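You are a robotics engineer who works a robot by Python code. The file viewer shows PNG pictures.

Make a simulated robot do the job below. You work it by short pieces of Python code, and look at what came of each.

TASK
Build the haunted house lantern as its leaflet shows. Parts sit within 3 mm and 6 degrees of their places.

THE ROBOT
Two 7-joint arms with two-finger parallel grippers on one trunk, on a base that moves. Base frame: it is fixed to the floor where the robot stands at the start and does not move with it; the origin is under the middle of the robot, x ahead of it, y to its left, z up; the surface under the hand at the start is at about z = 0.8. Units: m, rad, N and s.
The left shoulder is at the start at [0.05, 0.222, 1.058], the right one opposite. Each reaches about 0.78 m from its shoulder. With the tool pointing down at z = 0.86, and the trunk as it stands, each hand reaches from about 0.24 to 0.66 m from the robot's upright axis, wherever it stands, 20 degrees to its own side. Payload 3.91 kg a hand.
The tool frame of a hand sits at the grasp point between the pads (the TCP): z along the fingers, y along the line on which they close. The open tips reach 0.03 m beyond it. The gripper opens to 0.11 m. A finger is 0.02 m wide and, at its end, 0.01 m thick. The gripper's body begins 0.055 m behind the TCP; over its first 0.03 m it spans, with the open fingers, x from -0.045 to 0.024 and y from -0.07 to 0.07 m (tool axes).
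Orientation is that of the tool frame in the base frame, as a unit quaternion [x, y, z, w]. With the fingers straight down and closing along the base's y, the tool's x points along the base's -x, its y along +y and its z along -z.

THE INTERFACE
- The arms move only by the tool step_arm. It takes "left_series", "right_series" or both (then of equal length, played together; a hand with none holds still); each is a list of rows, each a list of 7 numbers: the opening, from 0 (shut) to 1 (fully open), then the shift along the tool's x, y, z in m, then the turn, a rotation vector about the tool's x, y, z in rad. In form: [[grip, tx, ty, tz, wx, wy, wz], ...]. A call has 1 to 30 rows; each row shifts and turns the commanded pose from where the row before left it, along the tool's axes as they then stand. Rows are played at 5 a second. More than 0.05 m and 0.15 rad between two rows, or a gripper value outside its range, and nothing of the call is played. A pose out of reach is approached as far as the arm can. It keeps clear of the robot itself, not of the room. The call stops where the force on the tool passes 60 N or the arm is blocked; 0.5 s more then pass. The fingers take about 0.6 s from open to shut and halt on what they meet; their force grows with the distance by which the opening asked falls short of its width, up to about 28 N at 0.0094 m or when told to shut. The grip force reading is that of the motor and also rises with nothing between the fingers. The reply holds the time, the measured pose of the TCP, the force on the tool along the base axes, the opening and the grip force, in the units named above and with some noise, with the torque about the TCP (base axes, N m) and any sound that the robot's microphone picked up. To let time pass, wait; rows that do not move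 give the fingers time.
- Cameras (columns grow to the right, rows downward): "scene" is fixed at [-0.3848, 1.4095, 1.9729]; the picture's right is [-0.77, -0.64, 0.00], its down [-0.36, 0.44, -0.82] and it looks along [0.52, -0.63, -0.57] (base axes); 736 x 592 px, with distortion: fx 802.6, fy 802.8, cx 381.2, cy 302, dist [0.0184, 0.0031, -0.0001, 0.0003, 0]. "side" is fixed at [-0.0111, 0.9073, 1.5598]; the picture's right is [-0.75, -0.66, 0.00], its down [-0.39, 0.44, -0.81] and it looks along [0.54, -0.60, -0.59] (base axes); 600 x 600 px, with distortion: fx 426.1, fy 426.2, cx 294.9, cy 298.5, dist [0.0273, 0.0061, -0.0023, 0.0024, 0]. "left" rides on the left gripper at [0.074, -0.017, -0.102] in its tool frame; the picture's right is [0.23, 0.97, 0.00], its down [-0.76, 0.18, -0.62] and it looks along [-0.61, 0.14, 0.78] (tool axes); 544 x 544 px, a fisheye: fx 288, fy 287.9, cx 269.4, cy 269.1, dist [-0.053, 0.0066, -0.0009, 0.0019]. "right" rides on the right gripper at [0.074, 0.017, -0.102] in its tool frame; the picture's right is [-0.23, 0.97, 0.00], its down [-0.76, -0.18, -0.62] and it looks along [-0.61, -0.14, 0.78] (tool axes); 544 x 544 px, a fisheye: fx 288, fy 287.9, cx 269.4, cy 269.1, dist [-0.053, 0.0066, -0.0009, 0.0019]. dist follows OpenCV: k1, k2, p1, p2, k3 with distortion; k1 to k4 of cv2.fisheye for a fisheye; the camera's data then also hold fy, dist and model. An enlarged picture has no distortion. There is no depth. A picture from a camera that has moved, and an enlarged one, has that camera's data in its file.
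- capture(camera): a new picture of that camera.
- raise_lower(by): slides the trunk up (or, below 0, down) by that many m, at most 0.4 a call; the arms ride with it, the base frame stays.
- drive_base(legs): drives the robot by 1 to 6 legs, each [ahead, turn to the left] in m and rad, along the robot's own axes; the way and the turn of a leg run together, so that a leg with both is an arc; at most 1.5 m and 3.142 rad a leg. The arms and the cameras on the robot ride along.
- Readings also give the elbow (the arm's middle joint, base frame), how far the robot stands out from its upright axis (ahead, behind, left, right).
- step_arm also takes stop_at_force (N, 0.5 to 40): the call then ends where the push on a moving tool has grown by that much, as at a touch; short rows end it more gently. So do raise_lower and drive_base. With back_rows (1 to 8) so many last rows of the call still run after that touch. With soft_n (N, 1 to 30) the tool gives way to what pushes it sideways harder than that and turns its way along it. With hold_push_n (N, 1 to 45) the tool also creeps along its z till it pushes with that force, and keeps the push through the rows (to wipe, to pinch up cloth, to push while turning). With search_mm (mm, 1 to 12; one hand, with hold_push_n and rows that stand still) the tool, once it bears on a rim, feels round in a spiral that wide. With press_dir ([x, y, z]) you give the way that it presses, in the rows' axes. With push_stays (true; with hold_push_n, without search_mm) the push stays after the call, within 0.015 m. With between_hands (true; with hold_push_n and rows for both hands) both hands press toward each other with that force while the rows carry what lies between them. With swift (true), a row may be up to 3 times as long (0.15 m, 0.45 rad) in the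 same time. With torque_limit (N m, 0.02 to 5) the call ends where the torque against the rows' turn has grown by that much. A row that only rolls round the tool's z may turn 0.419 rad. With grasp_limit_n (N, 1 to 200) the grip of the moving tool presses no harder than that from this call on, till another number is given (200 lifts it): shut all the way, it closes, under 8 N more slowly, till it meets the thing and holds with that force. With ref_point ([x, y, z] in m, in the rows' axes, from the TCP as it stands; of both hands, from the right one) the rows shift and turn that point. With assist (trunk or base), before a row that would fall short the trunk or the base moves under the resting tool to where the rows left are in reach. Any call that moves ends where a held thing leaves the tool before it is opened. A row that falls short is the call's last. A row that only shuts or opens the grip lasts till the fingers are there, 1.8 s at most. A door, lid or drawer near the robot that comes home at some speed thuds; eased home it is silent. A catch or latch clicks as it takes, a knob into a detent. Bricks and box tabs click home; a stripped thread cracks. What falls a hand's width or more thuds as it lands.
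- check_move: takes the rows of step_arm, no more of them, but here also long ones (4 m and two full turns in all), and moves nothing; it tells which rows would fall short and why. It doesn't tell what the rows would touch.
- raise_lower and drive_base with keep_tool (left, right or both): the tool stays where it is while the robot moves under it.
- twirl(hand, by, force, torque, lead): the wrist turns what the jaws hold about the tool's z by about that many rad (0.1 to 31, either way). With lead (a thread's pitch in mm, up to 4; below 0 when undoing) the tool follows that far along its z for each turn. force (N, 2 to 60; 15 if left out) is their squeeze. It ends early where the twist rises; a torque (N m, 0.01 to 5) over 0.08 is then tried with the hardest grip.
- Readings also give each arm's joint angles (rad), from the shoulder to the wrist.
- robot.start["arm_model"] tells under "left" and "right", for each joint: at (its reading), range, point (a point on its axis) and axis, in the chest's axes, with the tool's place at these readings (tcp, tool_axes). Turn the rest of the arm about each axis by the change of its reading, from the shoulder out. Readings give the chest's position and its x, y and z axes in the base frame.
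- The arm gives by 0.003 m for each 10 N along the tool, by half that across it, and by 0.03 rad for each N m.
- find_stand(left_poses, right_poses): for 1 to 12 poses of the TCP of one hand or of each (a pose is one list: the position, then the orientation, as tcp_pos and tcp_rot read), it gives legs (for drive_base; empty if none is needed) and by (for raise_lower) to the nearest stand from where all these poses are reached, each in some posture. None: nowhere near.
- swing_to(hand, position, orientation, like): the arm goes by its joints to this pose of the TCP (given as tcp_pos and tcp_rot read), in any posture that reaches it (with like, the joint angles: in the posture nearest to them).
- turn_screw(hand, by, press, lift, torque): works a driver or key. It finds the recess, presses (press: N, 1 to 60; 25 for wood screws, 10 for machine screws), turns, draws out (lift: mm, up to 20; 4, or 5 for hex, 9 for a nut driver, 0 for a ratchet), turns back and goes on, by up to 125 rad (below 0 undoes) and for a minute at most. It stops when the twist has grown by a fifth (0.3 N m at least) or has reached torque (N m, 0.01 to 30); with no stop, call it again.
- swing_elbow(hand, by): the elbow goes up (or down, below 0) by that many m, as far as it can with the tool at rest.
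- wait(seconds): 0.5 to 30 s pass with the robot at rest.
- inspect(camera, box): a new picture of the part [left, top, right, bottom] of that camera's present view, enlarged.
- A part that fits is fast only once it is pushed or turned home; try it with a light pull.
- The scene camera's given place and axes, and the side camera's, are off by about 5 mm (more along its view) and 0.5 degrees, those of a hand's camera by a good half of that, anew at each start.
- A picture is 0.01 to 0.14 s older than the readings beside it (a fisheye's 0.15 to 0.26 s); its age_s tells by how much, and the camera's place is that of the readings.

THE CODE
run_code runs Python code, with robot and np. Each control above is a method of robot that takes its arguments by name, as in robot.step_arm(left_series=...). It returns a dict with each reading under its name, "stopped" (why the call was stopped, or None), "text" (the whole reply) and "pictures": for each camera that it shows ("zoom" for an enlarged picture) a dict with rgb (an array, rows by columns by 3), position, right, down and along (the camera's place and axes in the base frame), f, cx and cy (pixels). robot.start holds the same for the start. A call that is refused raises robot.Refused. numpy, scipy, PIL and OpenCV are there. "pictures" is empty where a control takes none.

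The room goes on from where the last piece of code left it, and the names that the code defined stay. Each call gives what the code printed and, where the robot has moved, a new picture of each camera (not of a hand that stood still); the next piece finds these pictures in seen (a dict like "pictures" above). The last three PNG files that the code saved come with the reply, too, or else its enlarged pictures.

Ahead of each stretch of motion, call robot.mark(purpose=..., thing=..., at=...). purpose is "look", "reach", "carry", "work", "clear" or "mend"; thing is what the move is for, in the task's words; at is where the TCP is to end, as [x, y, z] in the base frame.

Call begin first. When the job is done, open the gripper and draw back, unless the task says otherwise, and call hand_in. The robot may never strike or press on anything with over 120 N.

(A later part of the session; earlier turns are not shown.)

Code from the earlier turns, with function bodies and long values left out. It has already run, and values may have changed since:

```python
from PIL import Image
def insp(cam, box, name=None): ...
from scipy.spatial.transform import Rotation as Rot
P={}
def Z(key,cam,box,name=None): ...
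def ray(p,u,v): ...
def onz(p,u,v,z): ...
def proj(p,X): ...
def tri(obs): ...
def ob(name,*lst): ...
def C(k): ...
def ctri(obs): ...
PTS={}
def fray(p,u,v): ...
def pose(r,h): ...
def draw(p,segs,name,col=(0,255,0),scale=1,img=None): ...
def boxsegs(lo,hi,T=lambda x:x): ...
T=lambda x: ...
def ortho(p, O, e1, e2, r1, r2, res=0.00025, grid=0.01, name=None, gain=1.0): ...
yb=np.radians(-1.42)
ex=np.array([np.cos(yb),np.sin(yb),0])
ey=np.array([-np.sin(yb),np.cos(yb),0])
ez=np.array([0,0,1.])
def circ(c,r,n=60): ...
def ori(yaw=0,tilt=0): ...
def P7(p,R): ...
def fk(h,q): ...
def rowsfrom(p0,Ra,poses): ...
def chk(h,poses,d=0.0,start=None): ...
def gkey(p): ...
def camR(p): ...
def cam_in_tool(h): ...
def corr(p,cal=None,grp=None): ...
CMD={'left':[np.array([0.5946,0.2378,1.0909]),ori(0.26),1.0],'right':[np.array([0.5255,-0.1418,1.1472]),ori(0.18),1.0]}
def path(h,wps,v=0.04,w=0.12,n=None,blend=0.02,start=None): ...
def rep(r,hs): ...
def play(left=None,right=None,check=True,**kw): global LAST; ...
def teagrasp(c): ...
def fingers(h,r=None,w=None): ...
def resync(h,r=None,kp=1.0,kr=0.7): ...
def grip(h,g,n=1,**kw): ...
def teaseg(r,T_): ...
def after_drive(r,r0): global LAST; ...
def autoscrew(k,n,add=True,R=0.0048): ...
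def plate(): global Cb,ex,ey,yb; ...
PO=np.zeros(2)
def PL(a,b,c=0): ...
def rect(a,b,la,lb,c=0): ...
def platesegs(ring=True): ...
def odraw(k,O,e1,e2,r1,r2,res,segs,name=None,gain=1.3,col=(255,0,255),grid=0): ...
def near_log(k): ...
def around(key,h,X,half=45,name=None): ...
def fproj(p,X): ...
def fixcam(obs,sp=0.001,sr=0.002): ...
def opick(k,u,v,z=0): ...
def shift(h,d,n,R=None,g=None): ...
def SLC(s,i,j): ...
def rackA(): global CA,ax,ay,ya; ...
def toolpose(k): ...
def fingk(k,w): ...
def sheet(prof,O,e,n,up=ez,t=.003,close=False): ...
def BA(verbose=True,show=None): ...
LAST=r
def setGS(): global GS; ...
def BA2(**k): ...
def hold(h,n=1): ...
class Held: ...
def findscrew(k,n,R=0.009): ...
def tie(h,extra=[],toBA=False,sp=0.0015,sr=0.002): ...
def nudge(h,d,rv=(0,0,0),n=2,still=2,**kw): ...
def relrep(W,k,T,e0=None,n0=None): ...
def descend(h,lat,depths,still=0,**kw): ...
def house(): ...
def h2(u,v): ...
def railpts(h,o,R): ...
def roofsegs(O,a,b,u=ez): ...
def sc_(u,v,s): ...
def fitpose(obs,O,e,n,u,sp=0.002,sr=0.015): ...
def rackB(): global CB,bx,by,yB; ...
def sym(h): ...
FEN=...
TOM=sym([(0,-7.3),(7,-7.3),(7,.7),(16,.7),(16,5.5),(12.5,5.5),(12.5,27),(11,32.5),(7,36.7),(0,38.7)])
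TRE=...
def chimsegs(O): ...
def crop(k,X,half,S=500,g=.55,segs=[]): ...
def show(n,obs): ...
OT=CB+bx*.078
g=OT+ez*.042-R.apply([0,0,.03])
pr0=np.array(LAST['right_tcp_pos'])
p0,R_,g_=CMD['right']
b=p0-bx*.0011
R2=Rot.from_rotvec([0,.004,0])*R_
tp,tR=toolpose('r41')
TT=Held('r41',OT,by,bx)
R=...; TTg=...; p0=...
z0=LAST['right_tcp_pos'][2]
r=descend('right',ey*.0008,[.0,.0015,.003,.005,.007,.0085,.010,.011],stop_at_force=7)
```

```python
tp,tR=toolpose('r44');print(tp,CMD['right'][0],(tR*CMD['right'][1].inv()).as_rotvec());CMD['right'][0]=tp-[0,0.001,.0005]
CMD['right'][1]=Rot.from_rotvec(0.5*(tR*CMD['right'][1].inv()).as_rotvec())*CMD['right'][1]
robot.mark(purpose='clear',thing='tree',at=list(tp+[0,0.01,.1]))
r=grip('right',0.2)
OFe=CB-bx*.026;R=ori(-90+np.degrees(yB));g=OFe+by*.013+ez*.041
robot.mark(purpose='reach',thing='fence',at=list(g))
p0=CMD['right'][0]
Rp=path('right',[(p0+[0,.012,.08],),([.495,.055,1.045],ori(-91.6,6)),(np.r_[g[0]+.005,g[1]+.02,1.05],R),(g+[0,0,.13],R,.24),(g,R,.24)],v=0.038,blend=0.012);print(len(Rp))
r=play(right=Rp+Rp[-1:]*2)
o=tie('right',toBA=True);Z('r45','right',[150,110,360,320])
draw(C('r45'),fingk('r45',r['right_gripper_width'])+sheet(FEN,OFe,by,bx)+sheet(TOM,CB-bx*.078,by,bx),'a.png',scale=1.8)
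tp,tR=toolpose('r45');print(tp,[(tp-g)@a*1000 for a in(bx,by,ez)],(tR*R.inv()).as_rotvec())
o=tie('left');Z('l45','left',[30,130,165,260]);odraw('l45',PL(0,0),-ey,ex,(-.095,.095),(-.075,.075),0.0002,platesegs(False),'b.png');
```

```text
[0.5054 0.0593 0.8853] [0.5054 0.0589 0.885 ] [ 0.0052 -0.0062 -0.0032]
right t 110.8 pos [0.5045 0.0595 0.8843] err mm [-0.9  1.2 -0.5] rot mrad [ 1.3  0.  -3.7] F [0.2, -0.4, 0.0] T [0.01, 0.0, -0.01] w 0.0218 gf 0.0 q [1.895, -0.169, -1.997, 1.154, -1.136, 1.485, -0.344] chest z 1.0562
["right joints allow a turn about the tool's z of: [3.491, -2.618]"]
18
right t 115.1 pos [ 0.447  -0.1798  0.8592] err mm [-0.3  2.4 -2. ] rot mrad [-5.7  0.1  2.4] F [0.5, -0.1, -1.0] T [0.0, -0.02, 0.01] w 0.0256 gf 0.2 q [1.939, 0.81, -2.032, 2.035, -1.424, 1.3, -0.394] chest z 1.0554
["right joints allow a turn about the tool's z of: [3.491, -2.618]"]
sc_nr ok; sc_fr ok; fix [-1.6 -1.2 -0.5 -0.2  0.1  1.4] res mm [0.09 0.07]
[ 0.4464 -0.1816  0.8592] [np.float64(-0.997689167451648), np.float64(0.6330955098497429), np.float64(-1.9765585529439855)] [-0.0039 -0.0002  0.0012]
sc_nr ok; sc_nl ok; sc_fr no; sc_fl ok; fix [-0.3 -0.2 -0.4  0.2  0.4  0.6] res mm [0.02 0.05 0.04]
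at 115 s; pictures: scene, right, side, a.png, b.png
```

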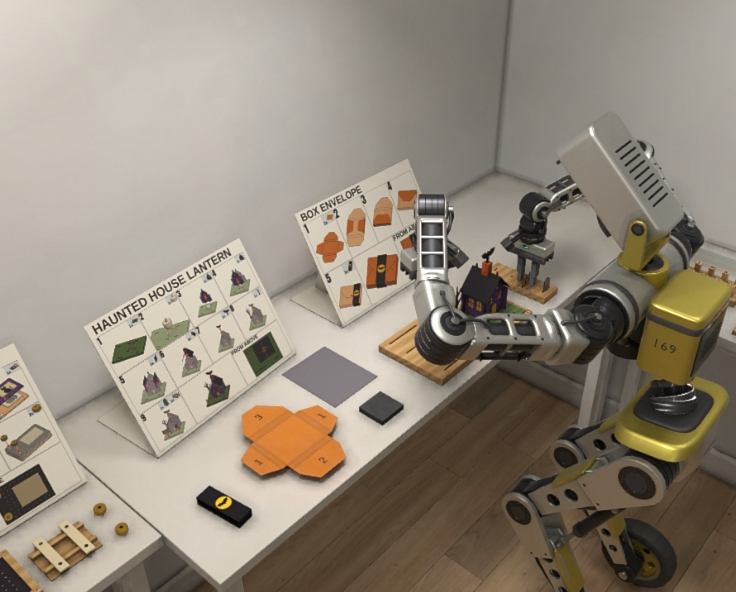

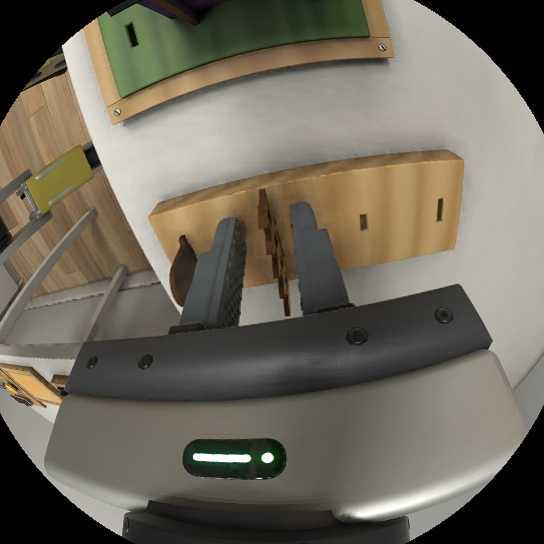

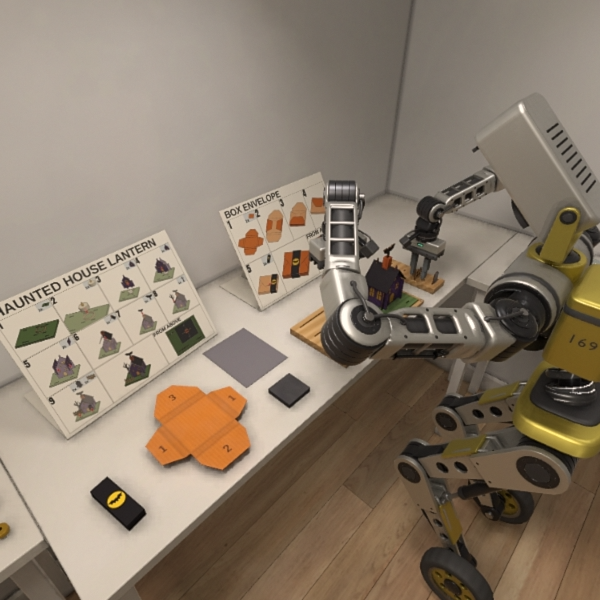

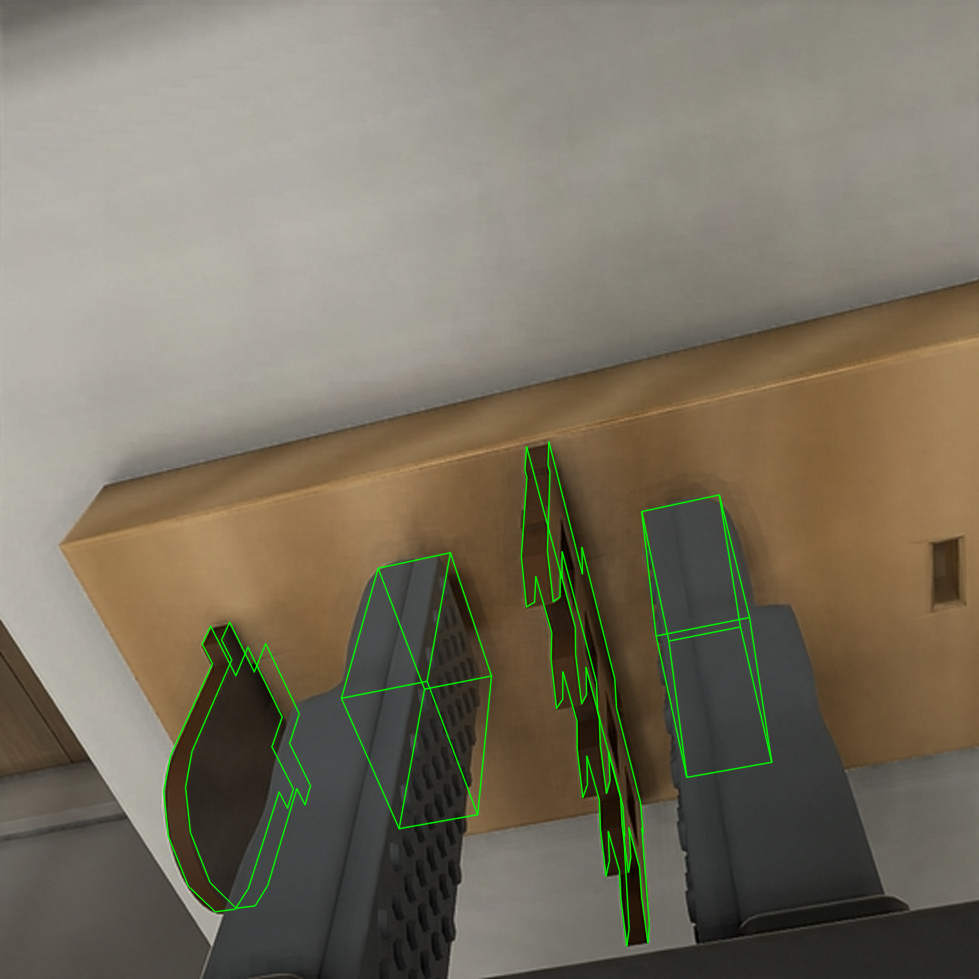

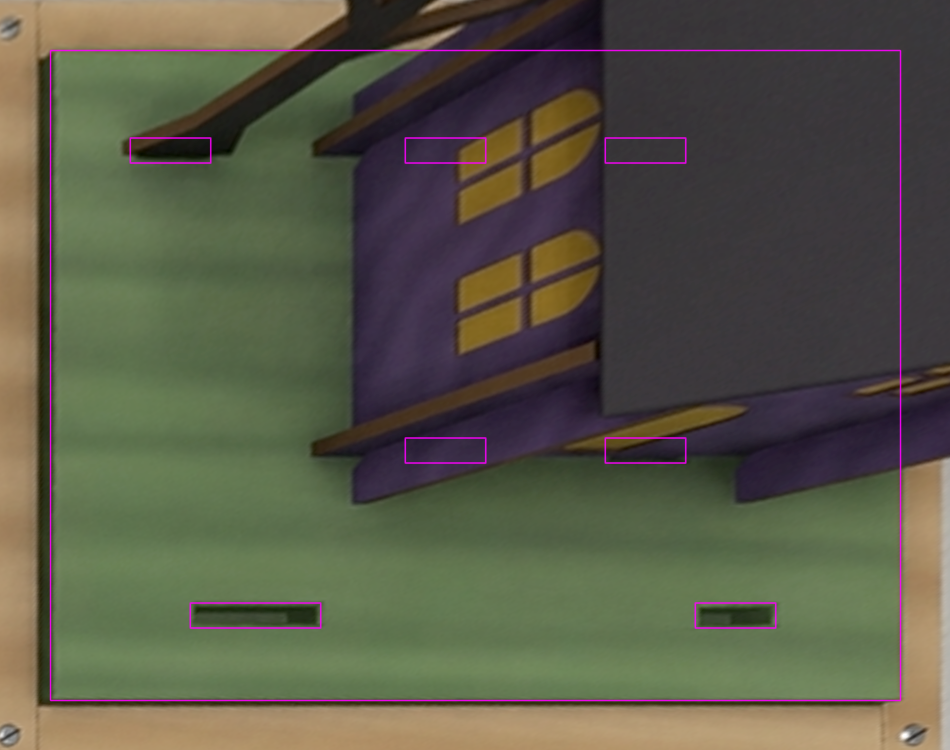

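```python
PO[:]=[0,-.0004]
CMD['right'][0]=tp.copy();pr0=np.array(LAST['right_tcp_pos'])
p0,R_,g_=CMD['right'];b=p0+bx*.0013
r=play(right=[(b,R_,.17),(b,R_,.12)],check=False);print('moved',(np.array(r['right_tcp_pos'])-pr0)*1000)
r=grip('right',0.0)
o=tie('right');Z('r46','right',[200,140,330,290])
draw(C('r46'),sheet(FEN,OFe,by,bx),'c.png',scale=1.4)
tp,tR=toolpose('r46');print(tp,[(tp-g)@a*1000 for a in(bx,by,ez)],(tR*R.inv()).as_rotvec())
FF=Held('r46',OFe,by,bx);FF.O[1]=-0.0007;print(FF.O,FF.e,FF.up)
if 0.001<r['right_gripper_width']<0.004:
    CMD['right'][0]=tp.copy()
    TF=PL(-.048,.044,-.0007);tgt,_=FF.tool_for(TF,ey);R=Rot.from_euler('z',yb-yB)*CMD['right'][1]
    robot.mark(purpose='carry',thing='fence',at=list(tgt))
    p0=CMD['right'][0]
    Rp=path('right',[(p0+[0,0,.055],),(np.r_[.39,-.168,p0[2]+.068],R),(np.r_[.392,tgt[1]-.002,p0[2]+.068],R),(tgt+[-.002,-.001,.04],R),(tgt+[0,-.001,.016],R)],v=0.034,blend=0.01);print(len(Rp))
    r=play(right=Rp+Rp[-1:]*2)
    if r:
        o=tie('right',toBA=True);Z('r47','right',[200,120,330,270])
        O,e,n,u=relrep(FF,'r47',TF)
        draw(C('r47'),sheet(FEN,O,e,n,u)+platesegs(False),'a.png',scale=1.6)
        o=tie('left');Z('l47','left',[70,135,140,205]);draw(C('l47'),sheet(FEN,O,e,n,u)+platesegs(False),'b.png',scale=1.6)
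```

```text
right t 115.6 pos [ 0.4492 -0.1791  0.8613] err mm [1.5 2.5 2.1] rot mrad [-5.7  0.1 -0.4] F [0.3, 0.1, 0.3] T [0.0, 0.01, -0.01] w 0.0128 gf 0.1 q [1.939, 0.806, -2.028, 2.025, -1.419, 1.302, -0.4] chest z 1.0553
["right joints allow a turn about the tool's z of: [3.491, -2.618]"]
moved [2.2 0.7 2.1]
right t 116.2 pos [ 0.4475 -0.1802  0.8605] err mm [-0.2  1.4  1.3] rot mrad [-5.6  2.9  2.4] F [-2.2, 1.2, -0.2] T [0.02, 0.09, -0.03] w 0.0022 gf 28.1 q [1.939, 0.806, -2.028, 2.026, -1.417, 1.304, -0.4] chest z 1.0553
["right joints allow a turn about the tool's z of: [3.491, -2.618]"]
sc_nr ok; sc_fr ok; fix [ 0.4 -1.3  0.2 -0.1 -0.1  1.2] res mm [0.1  0.08]
[ 0.4485 -0.1808  0.861 ] [np.float64(1.147011230292415), np.float64(1.468268162399172), np.float64(-0.174896279631076)] [-0.0035  0.003   0.0016]
[-0.0143 -0.0007  0.0409] [ 1.      0.     -0.0035] [-0.0035  0.     -1.    ]
14
right t 119.5 pos [0.4116 0.0508 0.8705] err mm [-0.6 -1.8 -1.6] rot mrad [-5.7  0.1 -2.2] F [-0.3, 0.3, -0.1] T [-0.02, -0.03, 0.0] w 0.0022 gf 27.6 q [1.916, 0.065, -1.897, 1.731, -1.258, 1.237, 0.016] chest z 1.0564
["right joints allow a turn about the tool's z of: [3.491, -2.967]"]
sc_nr no; sc_nl ok; sc_fr no; sc_fl ok; fix [-0.6 -0.9 -0.3 -0.1  0.4  1.1] res mm [0.09 0.08]
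rel mm [ 0.26 -3.99 16.2 ] yaw mrad -1.4 lean x,y 0.8 0.2
sc_nr no; sc_nl ok; sc_fr no; sc_fl ok; fix [-0.3 -0.2 -0.5  0.1  0.5  0.4] res mm [0.05 0.05]
at 120 s; pictures: scene, right, side, c.png, a.png, b.png
```

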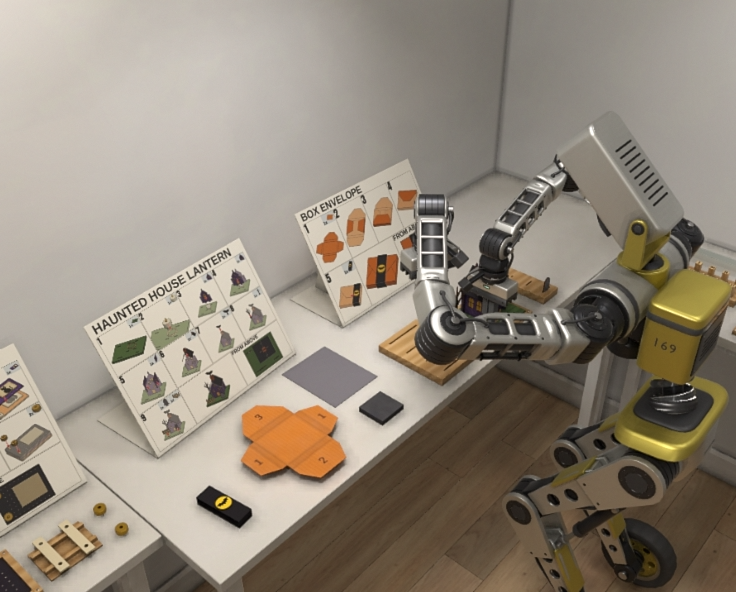

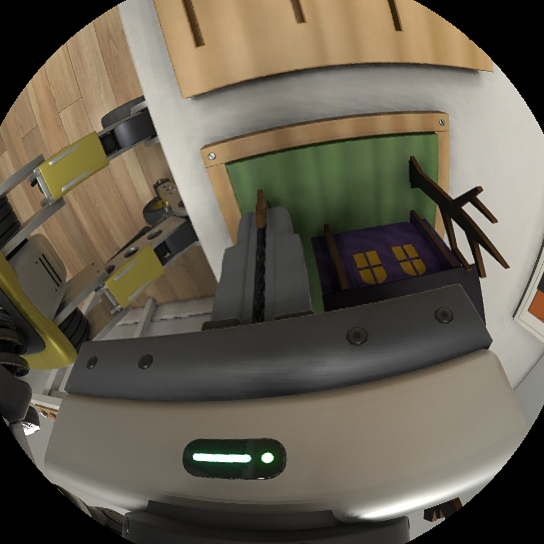

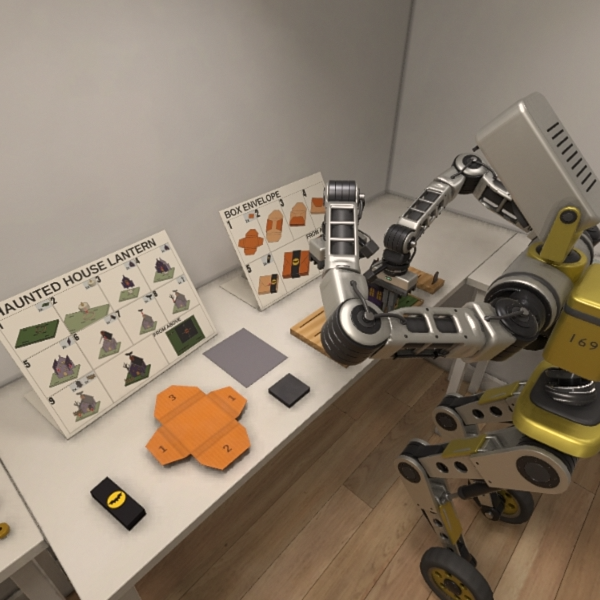

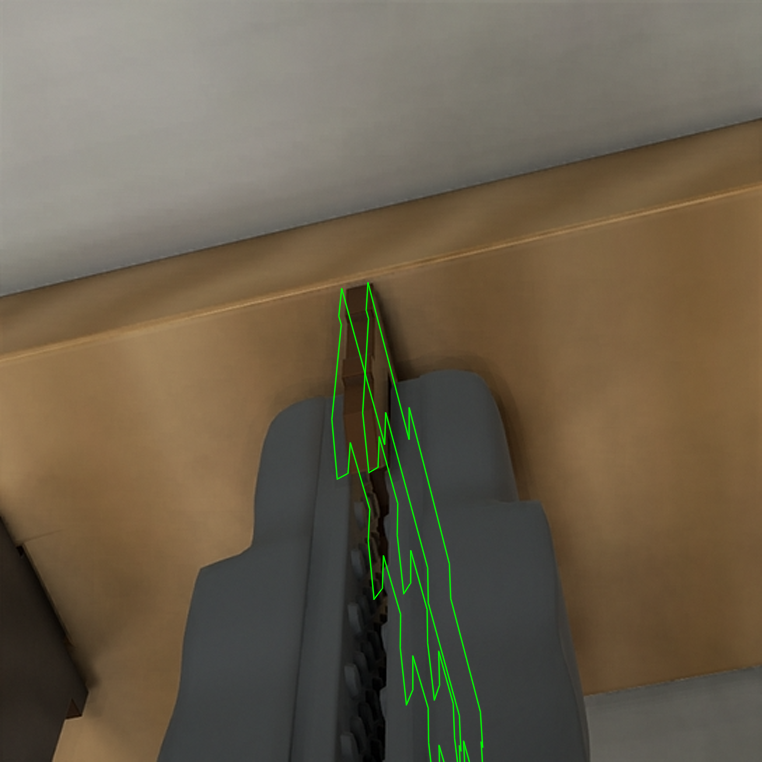

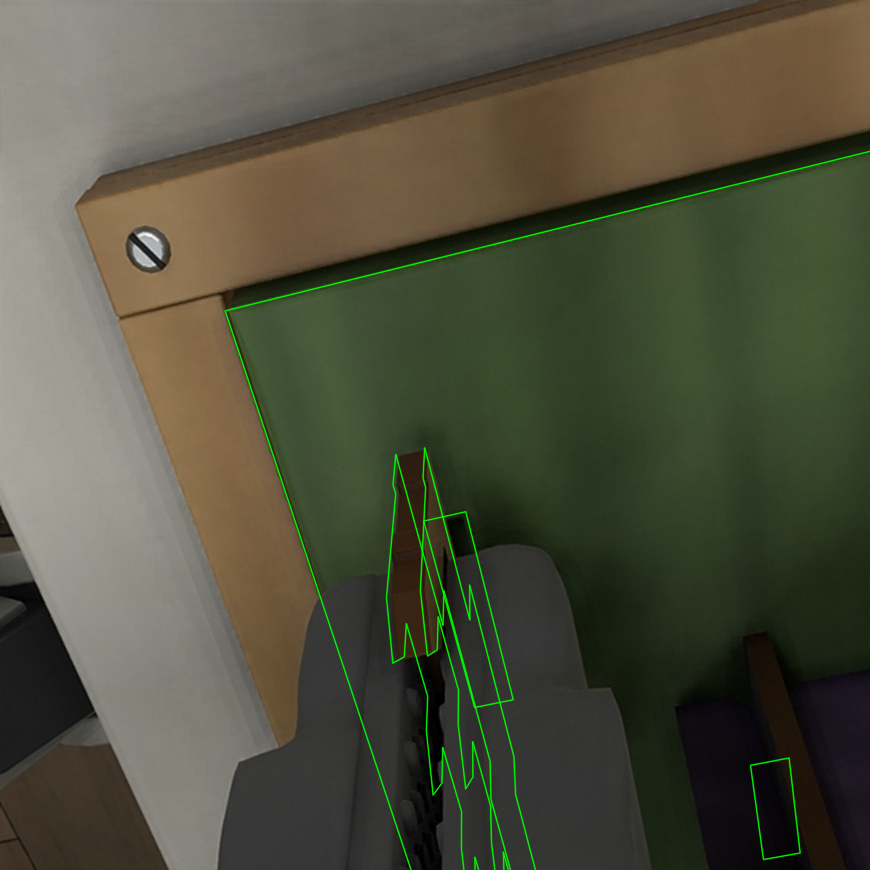

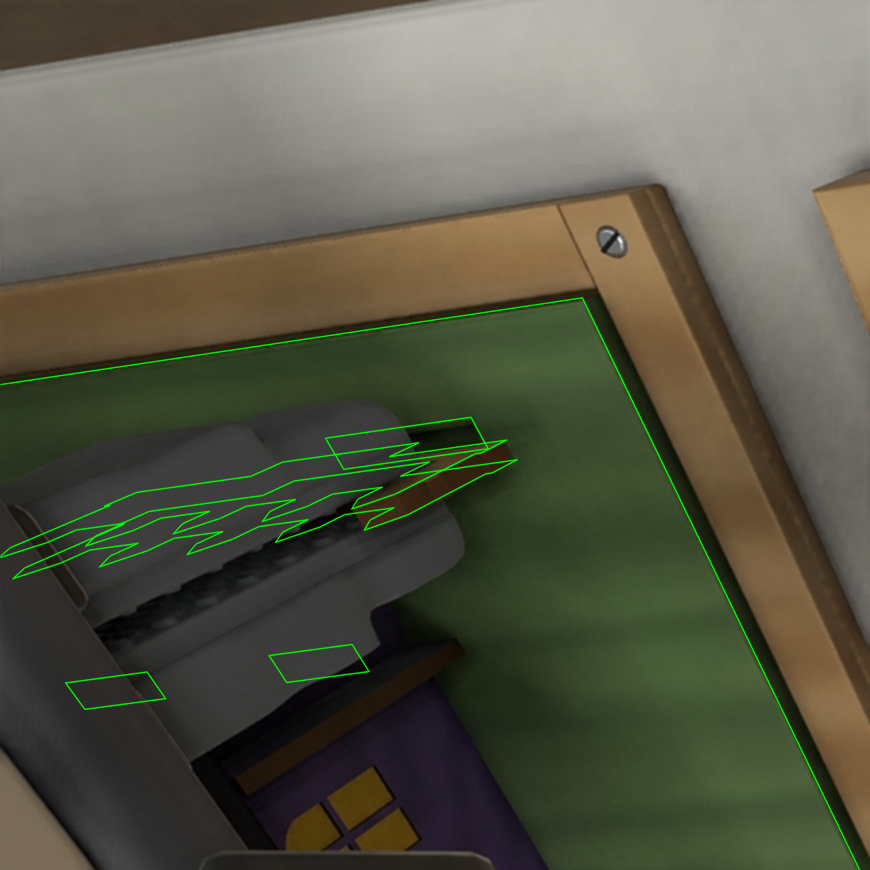

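```python
z0=LAST['right_tcp_pos'][2]
p0,R_,g_=CMD['right'];lat=-ex*.0002+ey*.0042
L=[(p0+lat*.6-ez*.001,R_,g_)]+[(p0+lat-ez*z,R_,g_) for z in[.003,.0055,.008,.010,.012,.014,.016,.0175,.019,.020]]
r=play(right=L,check=False,stop_at_force=6)
if r['stopped']: CMD['right'][1]=R_;CMD['right'][0]=np.r_[(p0+lat)[:2],CMD['right'][0][2]]
print('sank',z0-r['right_tcp_pos'][2])
o=tie('right');Z('r48','right',[200,120,330,270])
O,e,n,u=relrep(FF,'r48',TF)
draw(C('r48'),sheet(FEN,O,e,n,u)+platesegs(False),'a.png',scale=1.3)
o=tie('left');Z('l48','left',[70,135,140,205]);Image.fromarray((255*(P['l48']['rgb']/255.)**.6).astype(np.uint8)).resize((700,700),Image.BICUBIC).save('b.png')
```

```text
right t 121.5 pos [0.4124 0.0571 0.8628] err mm [ 0.3  0.3 10.7] rot mrad [-5.7  0.1 -2.2] F [0.9, -1.6, 0.9] T [-0.06, -0.02, -0.02] w 0.0022 gf 27.8 q [1.901, 0.04, -1.906, 1.716, -1.271, 1.229, 0.024] chest z 1.0563
STOPPED stopped in row 7 (right hand): the force on the tool changed by as much as was asked; the commanded pose now lies on the row's line, as far along as the tool got
["right joints allow a turn about the tool's z of: [3.491, -2.967]", "stopped in row 7 (right hand): the force on the tool changed by as much as was asked; the commanded pose now lies on the row's line, as far along as the tool got"]
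sank 0.00770000000000004
sc_nr no; sc_nl ok; sc_fr no; sc_fl ok; fix [-0.9 -1.5  0.3 -0.1  0.4  0.9] res mm [0.09 0.06]
rel mm [-0.53  1.92  7.89] yaw mrad -1.5 lean x,y -0.8 2.9
sc_nr no; sc_nl ok; sc_fr no; sc_fl ok; fix [-0.1 -0.1 -0.8  0.2  0.5  0.4] res mm [0.05 0.06]
at 122 s; pictures: scene, right, side, a.png, b.png
```

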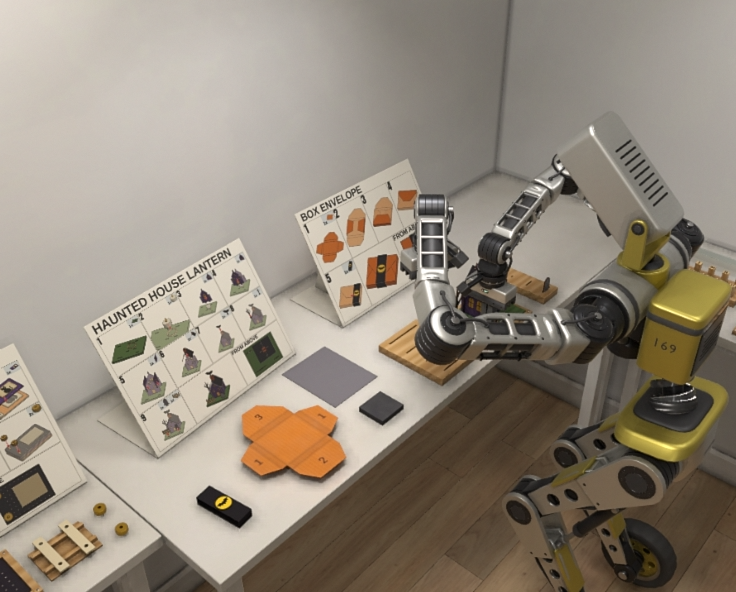

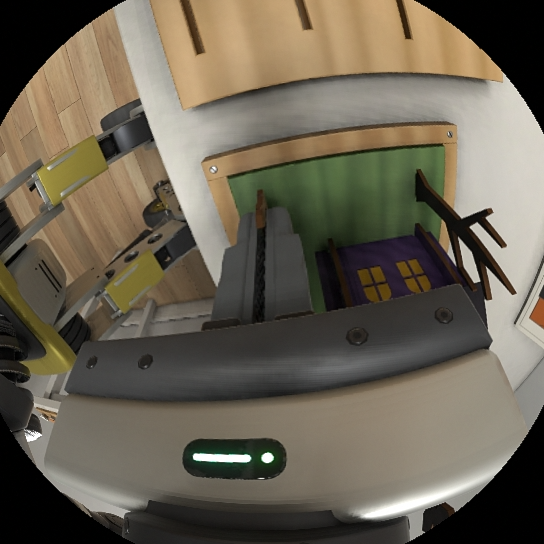

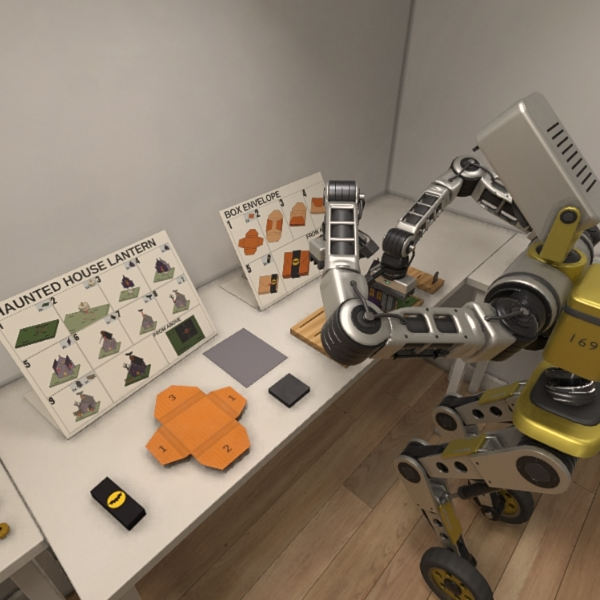

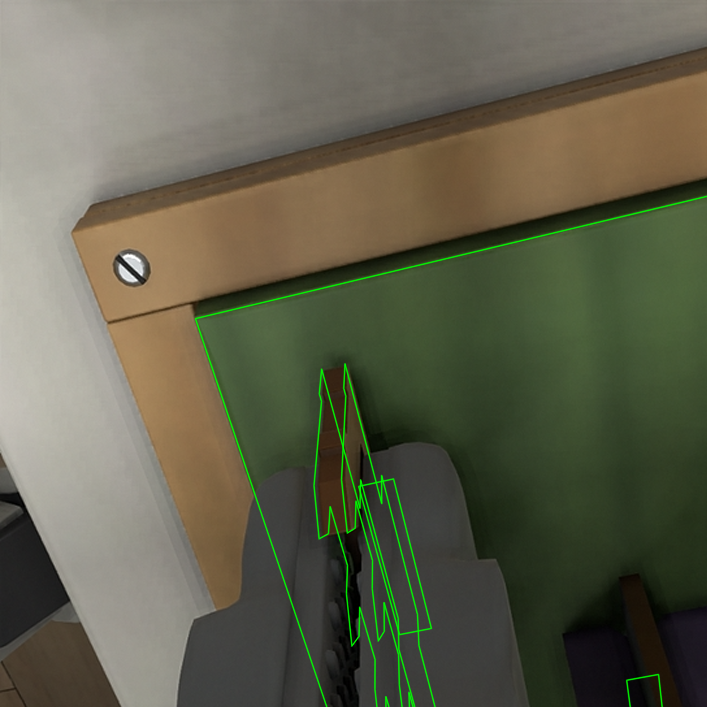

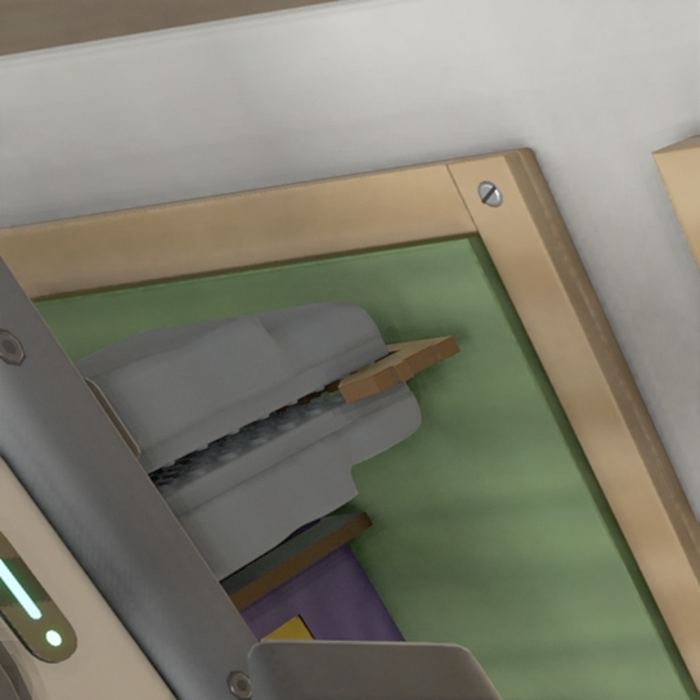

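```python
z0=LAST['right_tcp_pos'][2]
r=descend('right',ex*.0003-ey*.0012,[-.0003,.001,.0025,.004,.006,.008,.0095,.011,.012],stop_at_force=6)
print('sank',z0-r['right_tcp_pos'][2])
o=tie('right');Z('r49','right',[200,120,330,270])
O,e,n,u=relrep(FF,'r49',TF)
draw(C('r49'),sheet(FEN,O,e,n,u)+platesegs(False),'a.png',scale=1.3)
o=tie('left');Z('l49','left',[70,135,140,205]);Image.fromarray((255*(P['l49']['rgb']/255.)**.6).astype(np.uint8)).resize((700,700),Image.BICUBIC).save('b.png')
```

```text
right t 123.5 pos [0.413  0.0563 0.8561] err mm [0.6 0.7 5.3] rot mrad [-2.8  2.9 -2.2] F [-0.1, 0.1, 0.5] T [0.02, 0.03, -0.01] w 0.0022 gf 27.8 q [1.887, 0.042, -1.916, 1.716, -1.285, 1.216, 0.024] chest z 1.0563
STOPPED stopped in row 8 (right hand): the force on the tool changed by as much as was asked; the commanded pose now lies on the row's line, as far along as the tool got
["right joints allow a turn about the tool's z of: [3.491, -2.967]", "stopped in row 8 (right hand): the force on the tool changed by as much as was asked; the commanded pose now lies on the row's line, as far along as the tool got"]
sank 0.006700000000000039
sc_nr no; sc_nl ok; sc_fr no; sc_fl ok; fix [-1.  -0.9 -0.2 -0.1  0.3  0.3] res mm [0.03 0.02]
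rel mm [0.26 0.87 0.76] yaw mrad -1.0 lean x,y 1.3 -0.8
sc_nr no; sc_nl ok; sc_fr no; sc_fl ok; fix [-0.3 -0.2 -0.5  0.1  0.5  0.4] res mm [0.05 0.05]
at 124 s; pictures: scene, right, side, a.png, b.png
```

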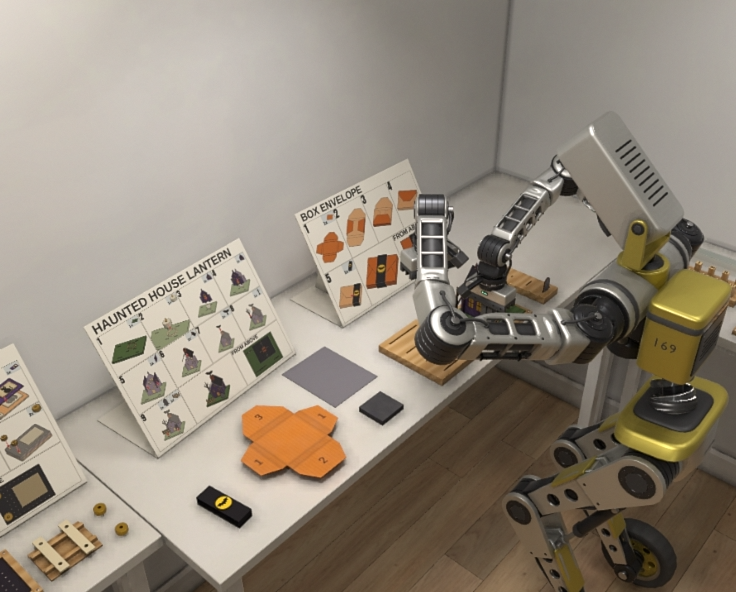

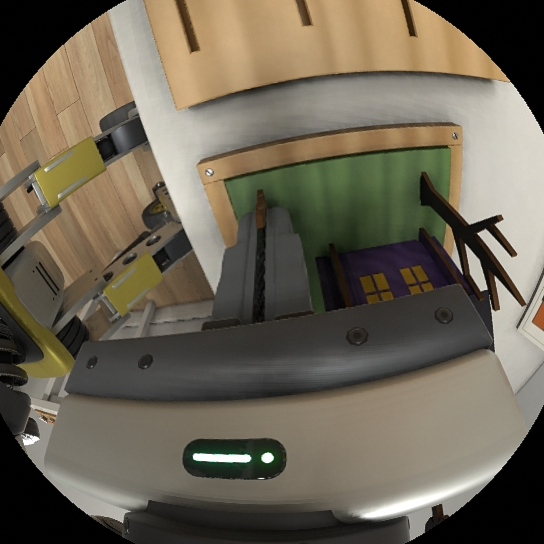

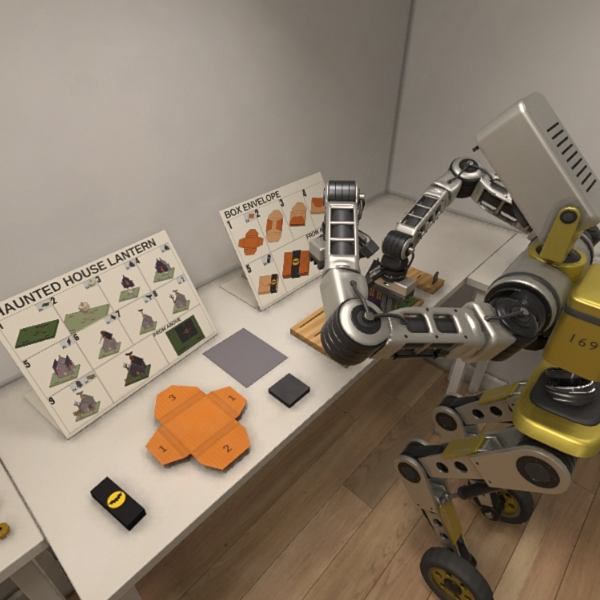

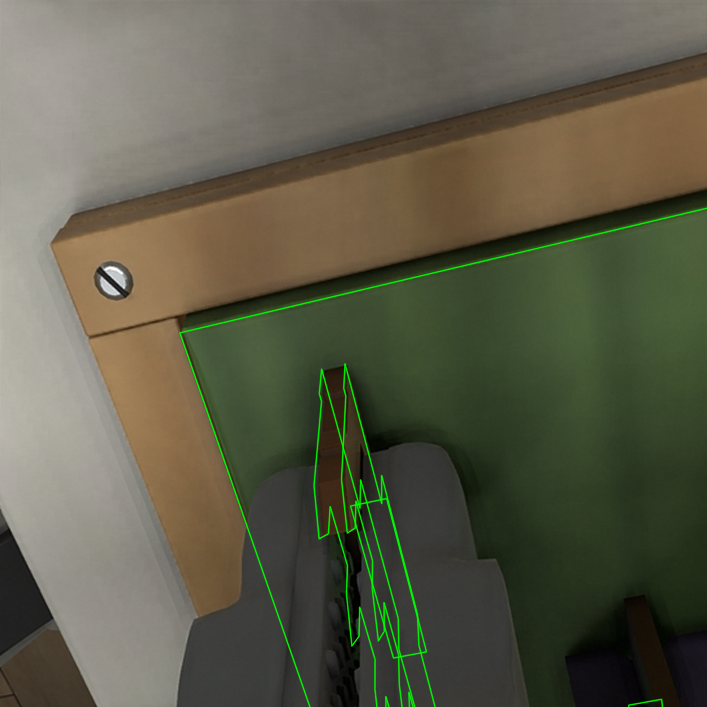

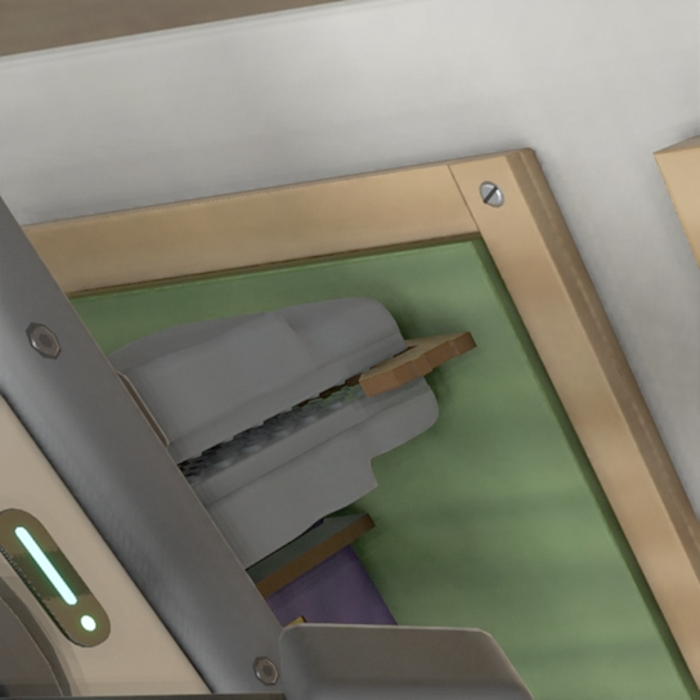

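```python
tp,tR=toolpose('r49');print(tp,CMD['right'][0],(tR*CMD['right'][1].inv()).as_rotvec());CMD['right'][0]=tp-[0,0,.0005]
robot.mark(purpose='clear',thing='fence',at=list(tp+[0,0,.07]))
r=grip('right',0.17)
OTo=CB-bx*.078;R=ori(-90+np.degrees(yB),-30);g=OTo+ez*.025-R.apply([0,0,.020])
robot.mark(purpose='reach',thing='tombstone',at=list(g))
p0=CMD['right'][0]
Rp=path('right',[(p0+[0,0,.045],),(np.r_[.386,.035,.935],),(np.r_[.384,-.10,.935],ori(-91.6,-18),.22),(g-R.apply([0,0,.05])+[0,0.005,0],R,.24),(g+[.001,0,0],R,.24)],v=0.036,blend=0.01);print(len(Rp))
r=play(right=Rp+Rp[-1:]*2)
if r:
    o=tie('right',toBA=True);Z('r50','right',[170,130,360,320])
    draw(C('r50'),fingk('r50',r['right_gripper_width'])+sheet(TOM,OTo,by,bx)+[[PTS[k]] for k in['B_nl','B_nr']],'a.png',scale=1.7)
    tp,tR=toolpose('r50');print(tp,[(tp-g)@a*1000 for a in(bx,by,ez)],(tR*R.inv()).as_rotvec())
    o=tie('left');Z('l50','left',[30,130,165,260]);odraw('l50',PL(0,0),-ey,ex,(-.095,.095),(-.075,.075),0.0002,platesegs(False),'b.png')
```

```text
[0.4126 0.0544 0.8569] [0.4124 0.0556 0.8561] [-0.0027  0.0014 -0.001 ]
right t 124.1 pos [0.413  0.0563 0.8561] err mm [ 0.4  1.9 -0.3] rot mrad [-2.8  2.9 -2.2] F [-0.3, 0.1, -0.4] T [-0.01, -0.01, -0.01] w 0.0184 gf 0.0 q [1.887, 0.042, -1.916, 1.716, -1.285, 1.216, 0.024] chest z 1.0563
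["right joints allow a turn about the tool's z of: [3.491, -2.967]"]
14
right t 127.4 pos [ 0.3945 -0.2028  0.8632] err mm [-1.2  1.   0.7] rot mrad [-5.5 -1.5  1.1] F [0.3, 0.2, 0.2] T [0.02, -0.01, 0.0] w 0.0271 gf 0.1 q [1.744, 1.332, -1.887, 2.224, -1.272, 1.031, -0.773] chest z 1.0603
["right joints allow a turn about the tool's z of: [3.84, -2.269]"]
sc_nr ok; sc_fr ok; fix [-1.2  1.3  0.   0.1 -0.1  0.9] res mm [0.03 0.06]
[ 0.3944 -0.2039  0.8624] [np.float64(-0.28713416968853206), np.float64(-0.0812528843417371), np.float64(-0.05550604421300509)] [-0.0044 -0.0025 -0.0002]
sc_nr ok; sc_nl ok; sc_fr no; sc_fl ok; fix [-0.3 -0.2 -0.2  0.1  0.3  0.4] res mm [0.01 0.04 0.03]
at 127 s; pictures: scene, right, side, a.png, b.png
```

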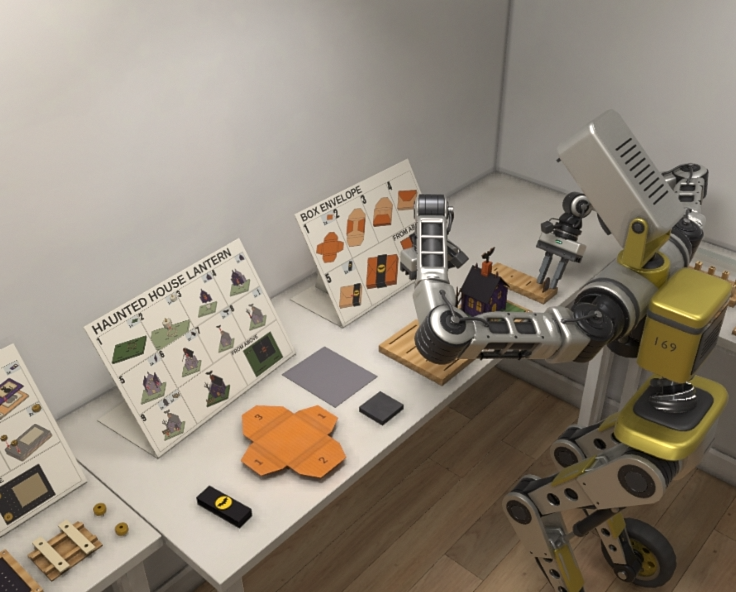

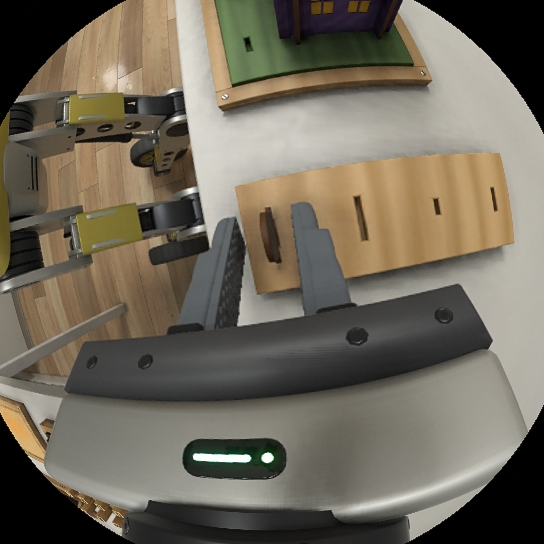

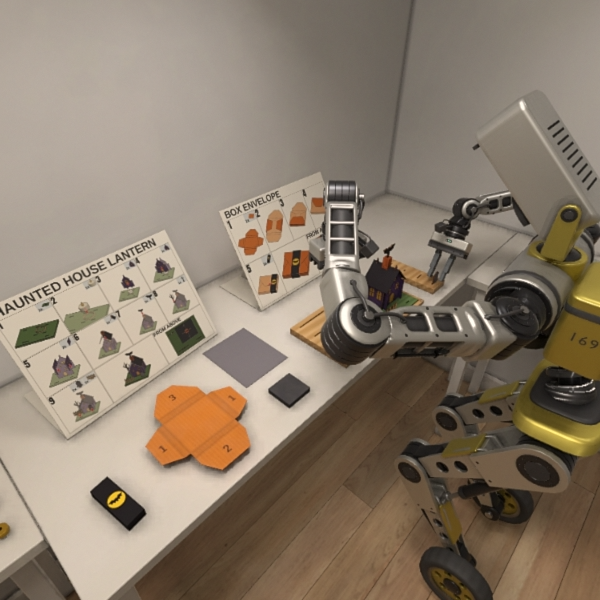

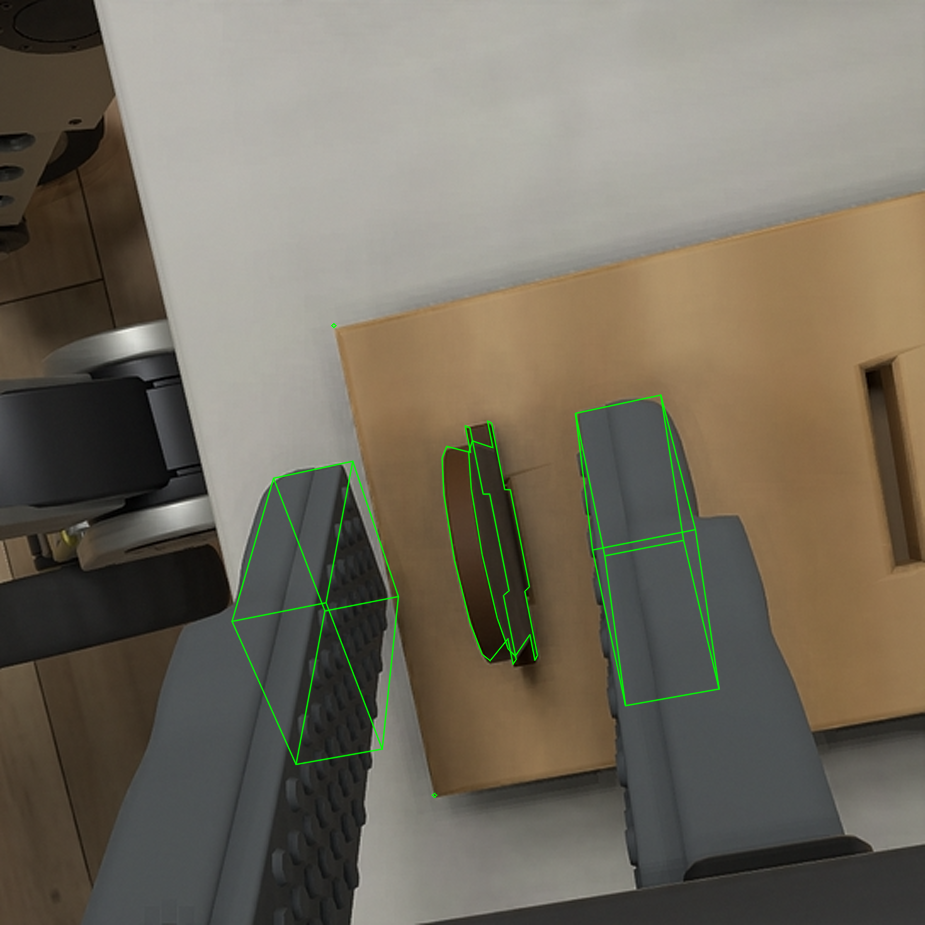

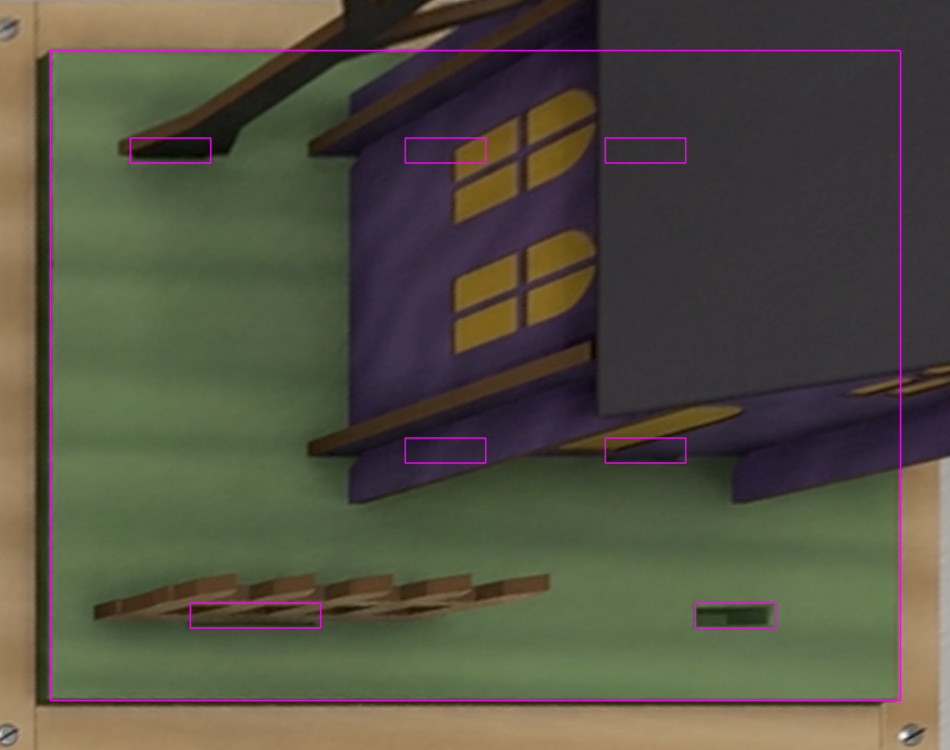

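```python
PO[:]=[0,-.0001]
CMD['right'][0]=tp.copy();pr0=np.array(LAST['right_tcp_pos'])
p0,R_,g_=CMD['right'];b=p0+bx*.0005
r=play(right=[(b,R_,.13)],check=False)
r=grip('right',0.0)
o=tie('right');Z('r51','right',[200,150,330,300])
draw(C('r51'),sheet(TOM,OTo,by,bx),'c.png',scale=1.4)
tp,tR=toolpose('r51');print(tp,[(tp-g)@a*1000 for a in(bx,by,ez)],(tR*R.inv()).as_rotvec())
TM=Held('r51',OTo,by,bx);TM.O[1]=-0.0007;print(TM.O,TM.e,TM.up)
if 0.001<r['right_gripper_width']<0.004:
    CMD['right'][0]=tp.copy()
    TTo=PL(-.048,-.052,-.0007);tgt,_=TM.tool_for(TTo,ey);R=Rot.from_euler('z',yb-yB)*CMD['right'][1]
    robot.mark(purpose='carry',thing='tombstone',at=list(tgt))
    p0=CMD['right'][0]
    Rp=path('right',[(p0+[0,0,.035],),(tgt+[-.008,-.012,.04],R),(tgt+[-.001,0,.028],R),(tgt+[-.0005,0,.015],R)],v=0.026,blend=0.008);print(len(Rp))
    r=play(right=Rp+Rp[-1:]*2)
    if r:
        o=tie('right',toBA=True);Z('r52','right',[200,150,330,300])
        O,e,n,u=relrep(TM,'r52',TTo)
        draw(C('r52'),sheet(TOM,O,e,n,u)+platesegs(False),'a.png',scale=1.6)
        o=tie('left');Z('l52','left',[20,150,90,220]);draw(C('l52'),sheet(TOM,O,e,n,u)+platesegs(False),'b.png',scale=1.6)
```

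```text
right t 128.0 pos [ 0.3944 -0.2025  0.863 ] err mm [-0.5  1.4  0.6] rot mrad [-5.5 -1.5  1.1] F [0.3, 0.1, 0.0] T [-0.03, 0.0, -0.03] w 0.0138 gf 0.1 q [1.745, 1.328, -1.883, 2.224, -1.269, 1.033, -0.77] chest z 1.0603
["right joints allow a turn about the tool's z of: [3.84, -2.269]"]
right t 128.6 pos [ 0.3944 -0.2025  0.863 ] err mm [-0.5  1.4  0.6] rot mrad [-5.5 -1.5  1.1] F [0.1, -0.6, 0.2] T [0.01, -0.01, 0.0] w 0.0017 gf 27.8 q [1.747, 1.328, -1.883, 2.222, -1.269, 1.033, -0.77] chest z 1.0603
["right joints allow a turn about the tool's z of: [3.84, -2.269]"]
sc_nr ok; sc_fr ok; fix [-0.   0.2 -0.6 -0.1 -0.3  0.8] res mm [0.06 0.06]
[ 0.3954 -0.2033  0.8633] [np.float64(0.6688155534220404), np.float64(0.5069815985334881), np.float64(0.8188196608420739)] [-0.0037 -0.003  -0.0009]
[-0.0132 -0.0007  0.0422] [0.8678 0.     0.4968] [ 0.4968  0.     -0.8678]
10
right t 131.1 pos [ 0.4077 -0.066   0.8719] err mm [-0.9  0.1 -1.5] rot mrad [-5.5 -1.5 -0.7] F [0.4, 0.1, -0.3] T [0.0, 0.02, -0.03] w 0.0017 gf 28.3 q [1.784, 0.831, -1.887, 2.19, -1.412, 0.855, -0.269] chest z 1.057
["right joints allow a turn about the tool's z of: [3.84, -2.618]"]
sc_nr no; sc_nl ok; sc_fr ok; sc_fl no; fix [-0.6  0.3  0.5 -0.4 -0.3  2.3] res mm [0.1 0.1]
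rel mm [-1.22  0.19 13.22] yaw mrad -1.4 lean x,y -4.5 -2.3
sc_nr ok; sc_nl ok; sc_fr no; sc_fl ok; fix [-0.4 -0.1 -0.5  0.3  0.5  0.2] res mm [0.01 0.05 0.05]
at 131 s; pictures: scene, right, side, c.png, a.png, b.png
```

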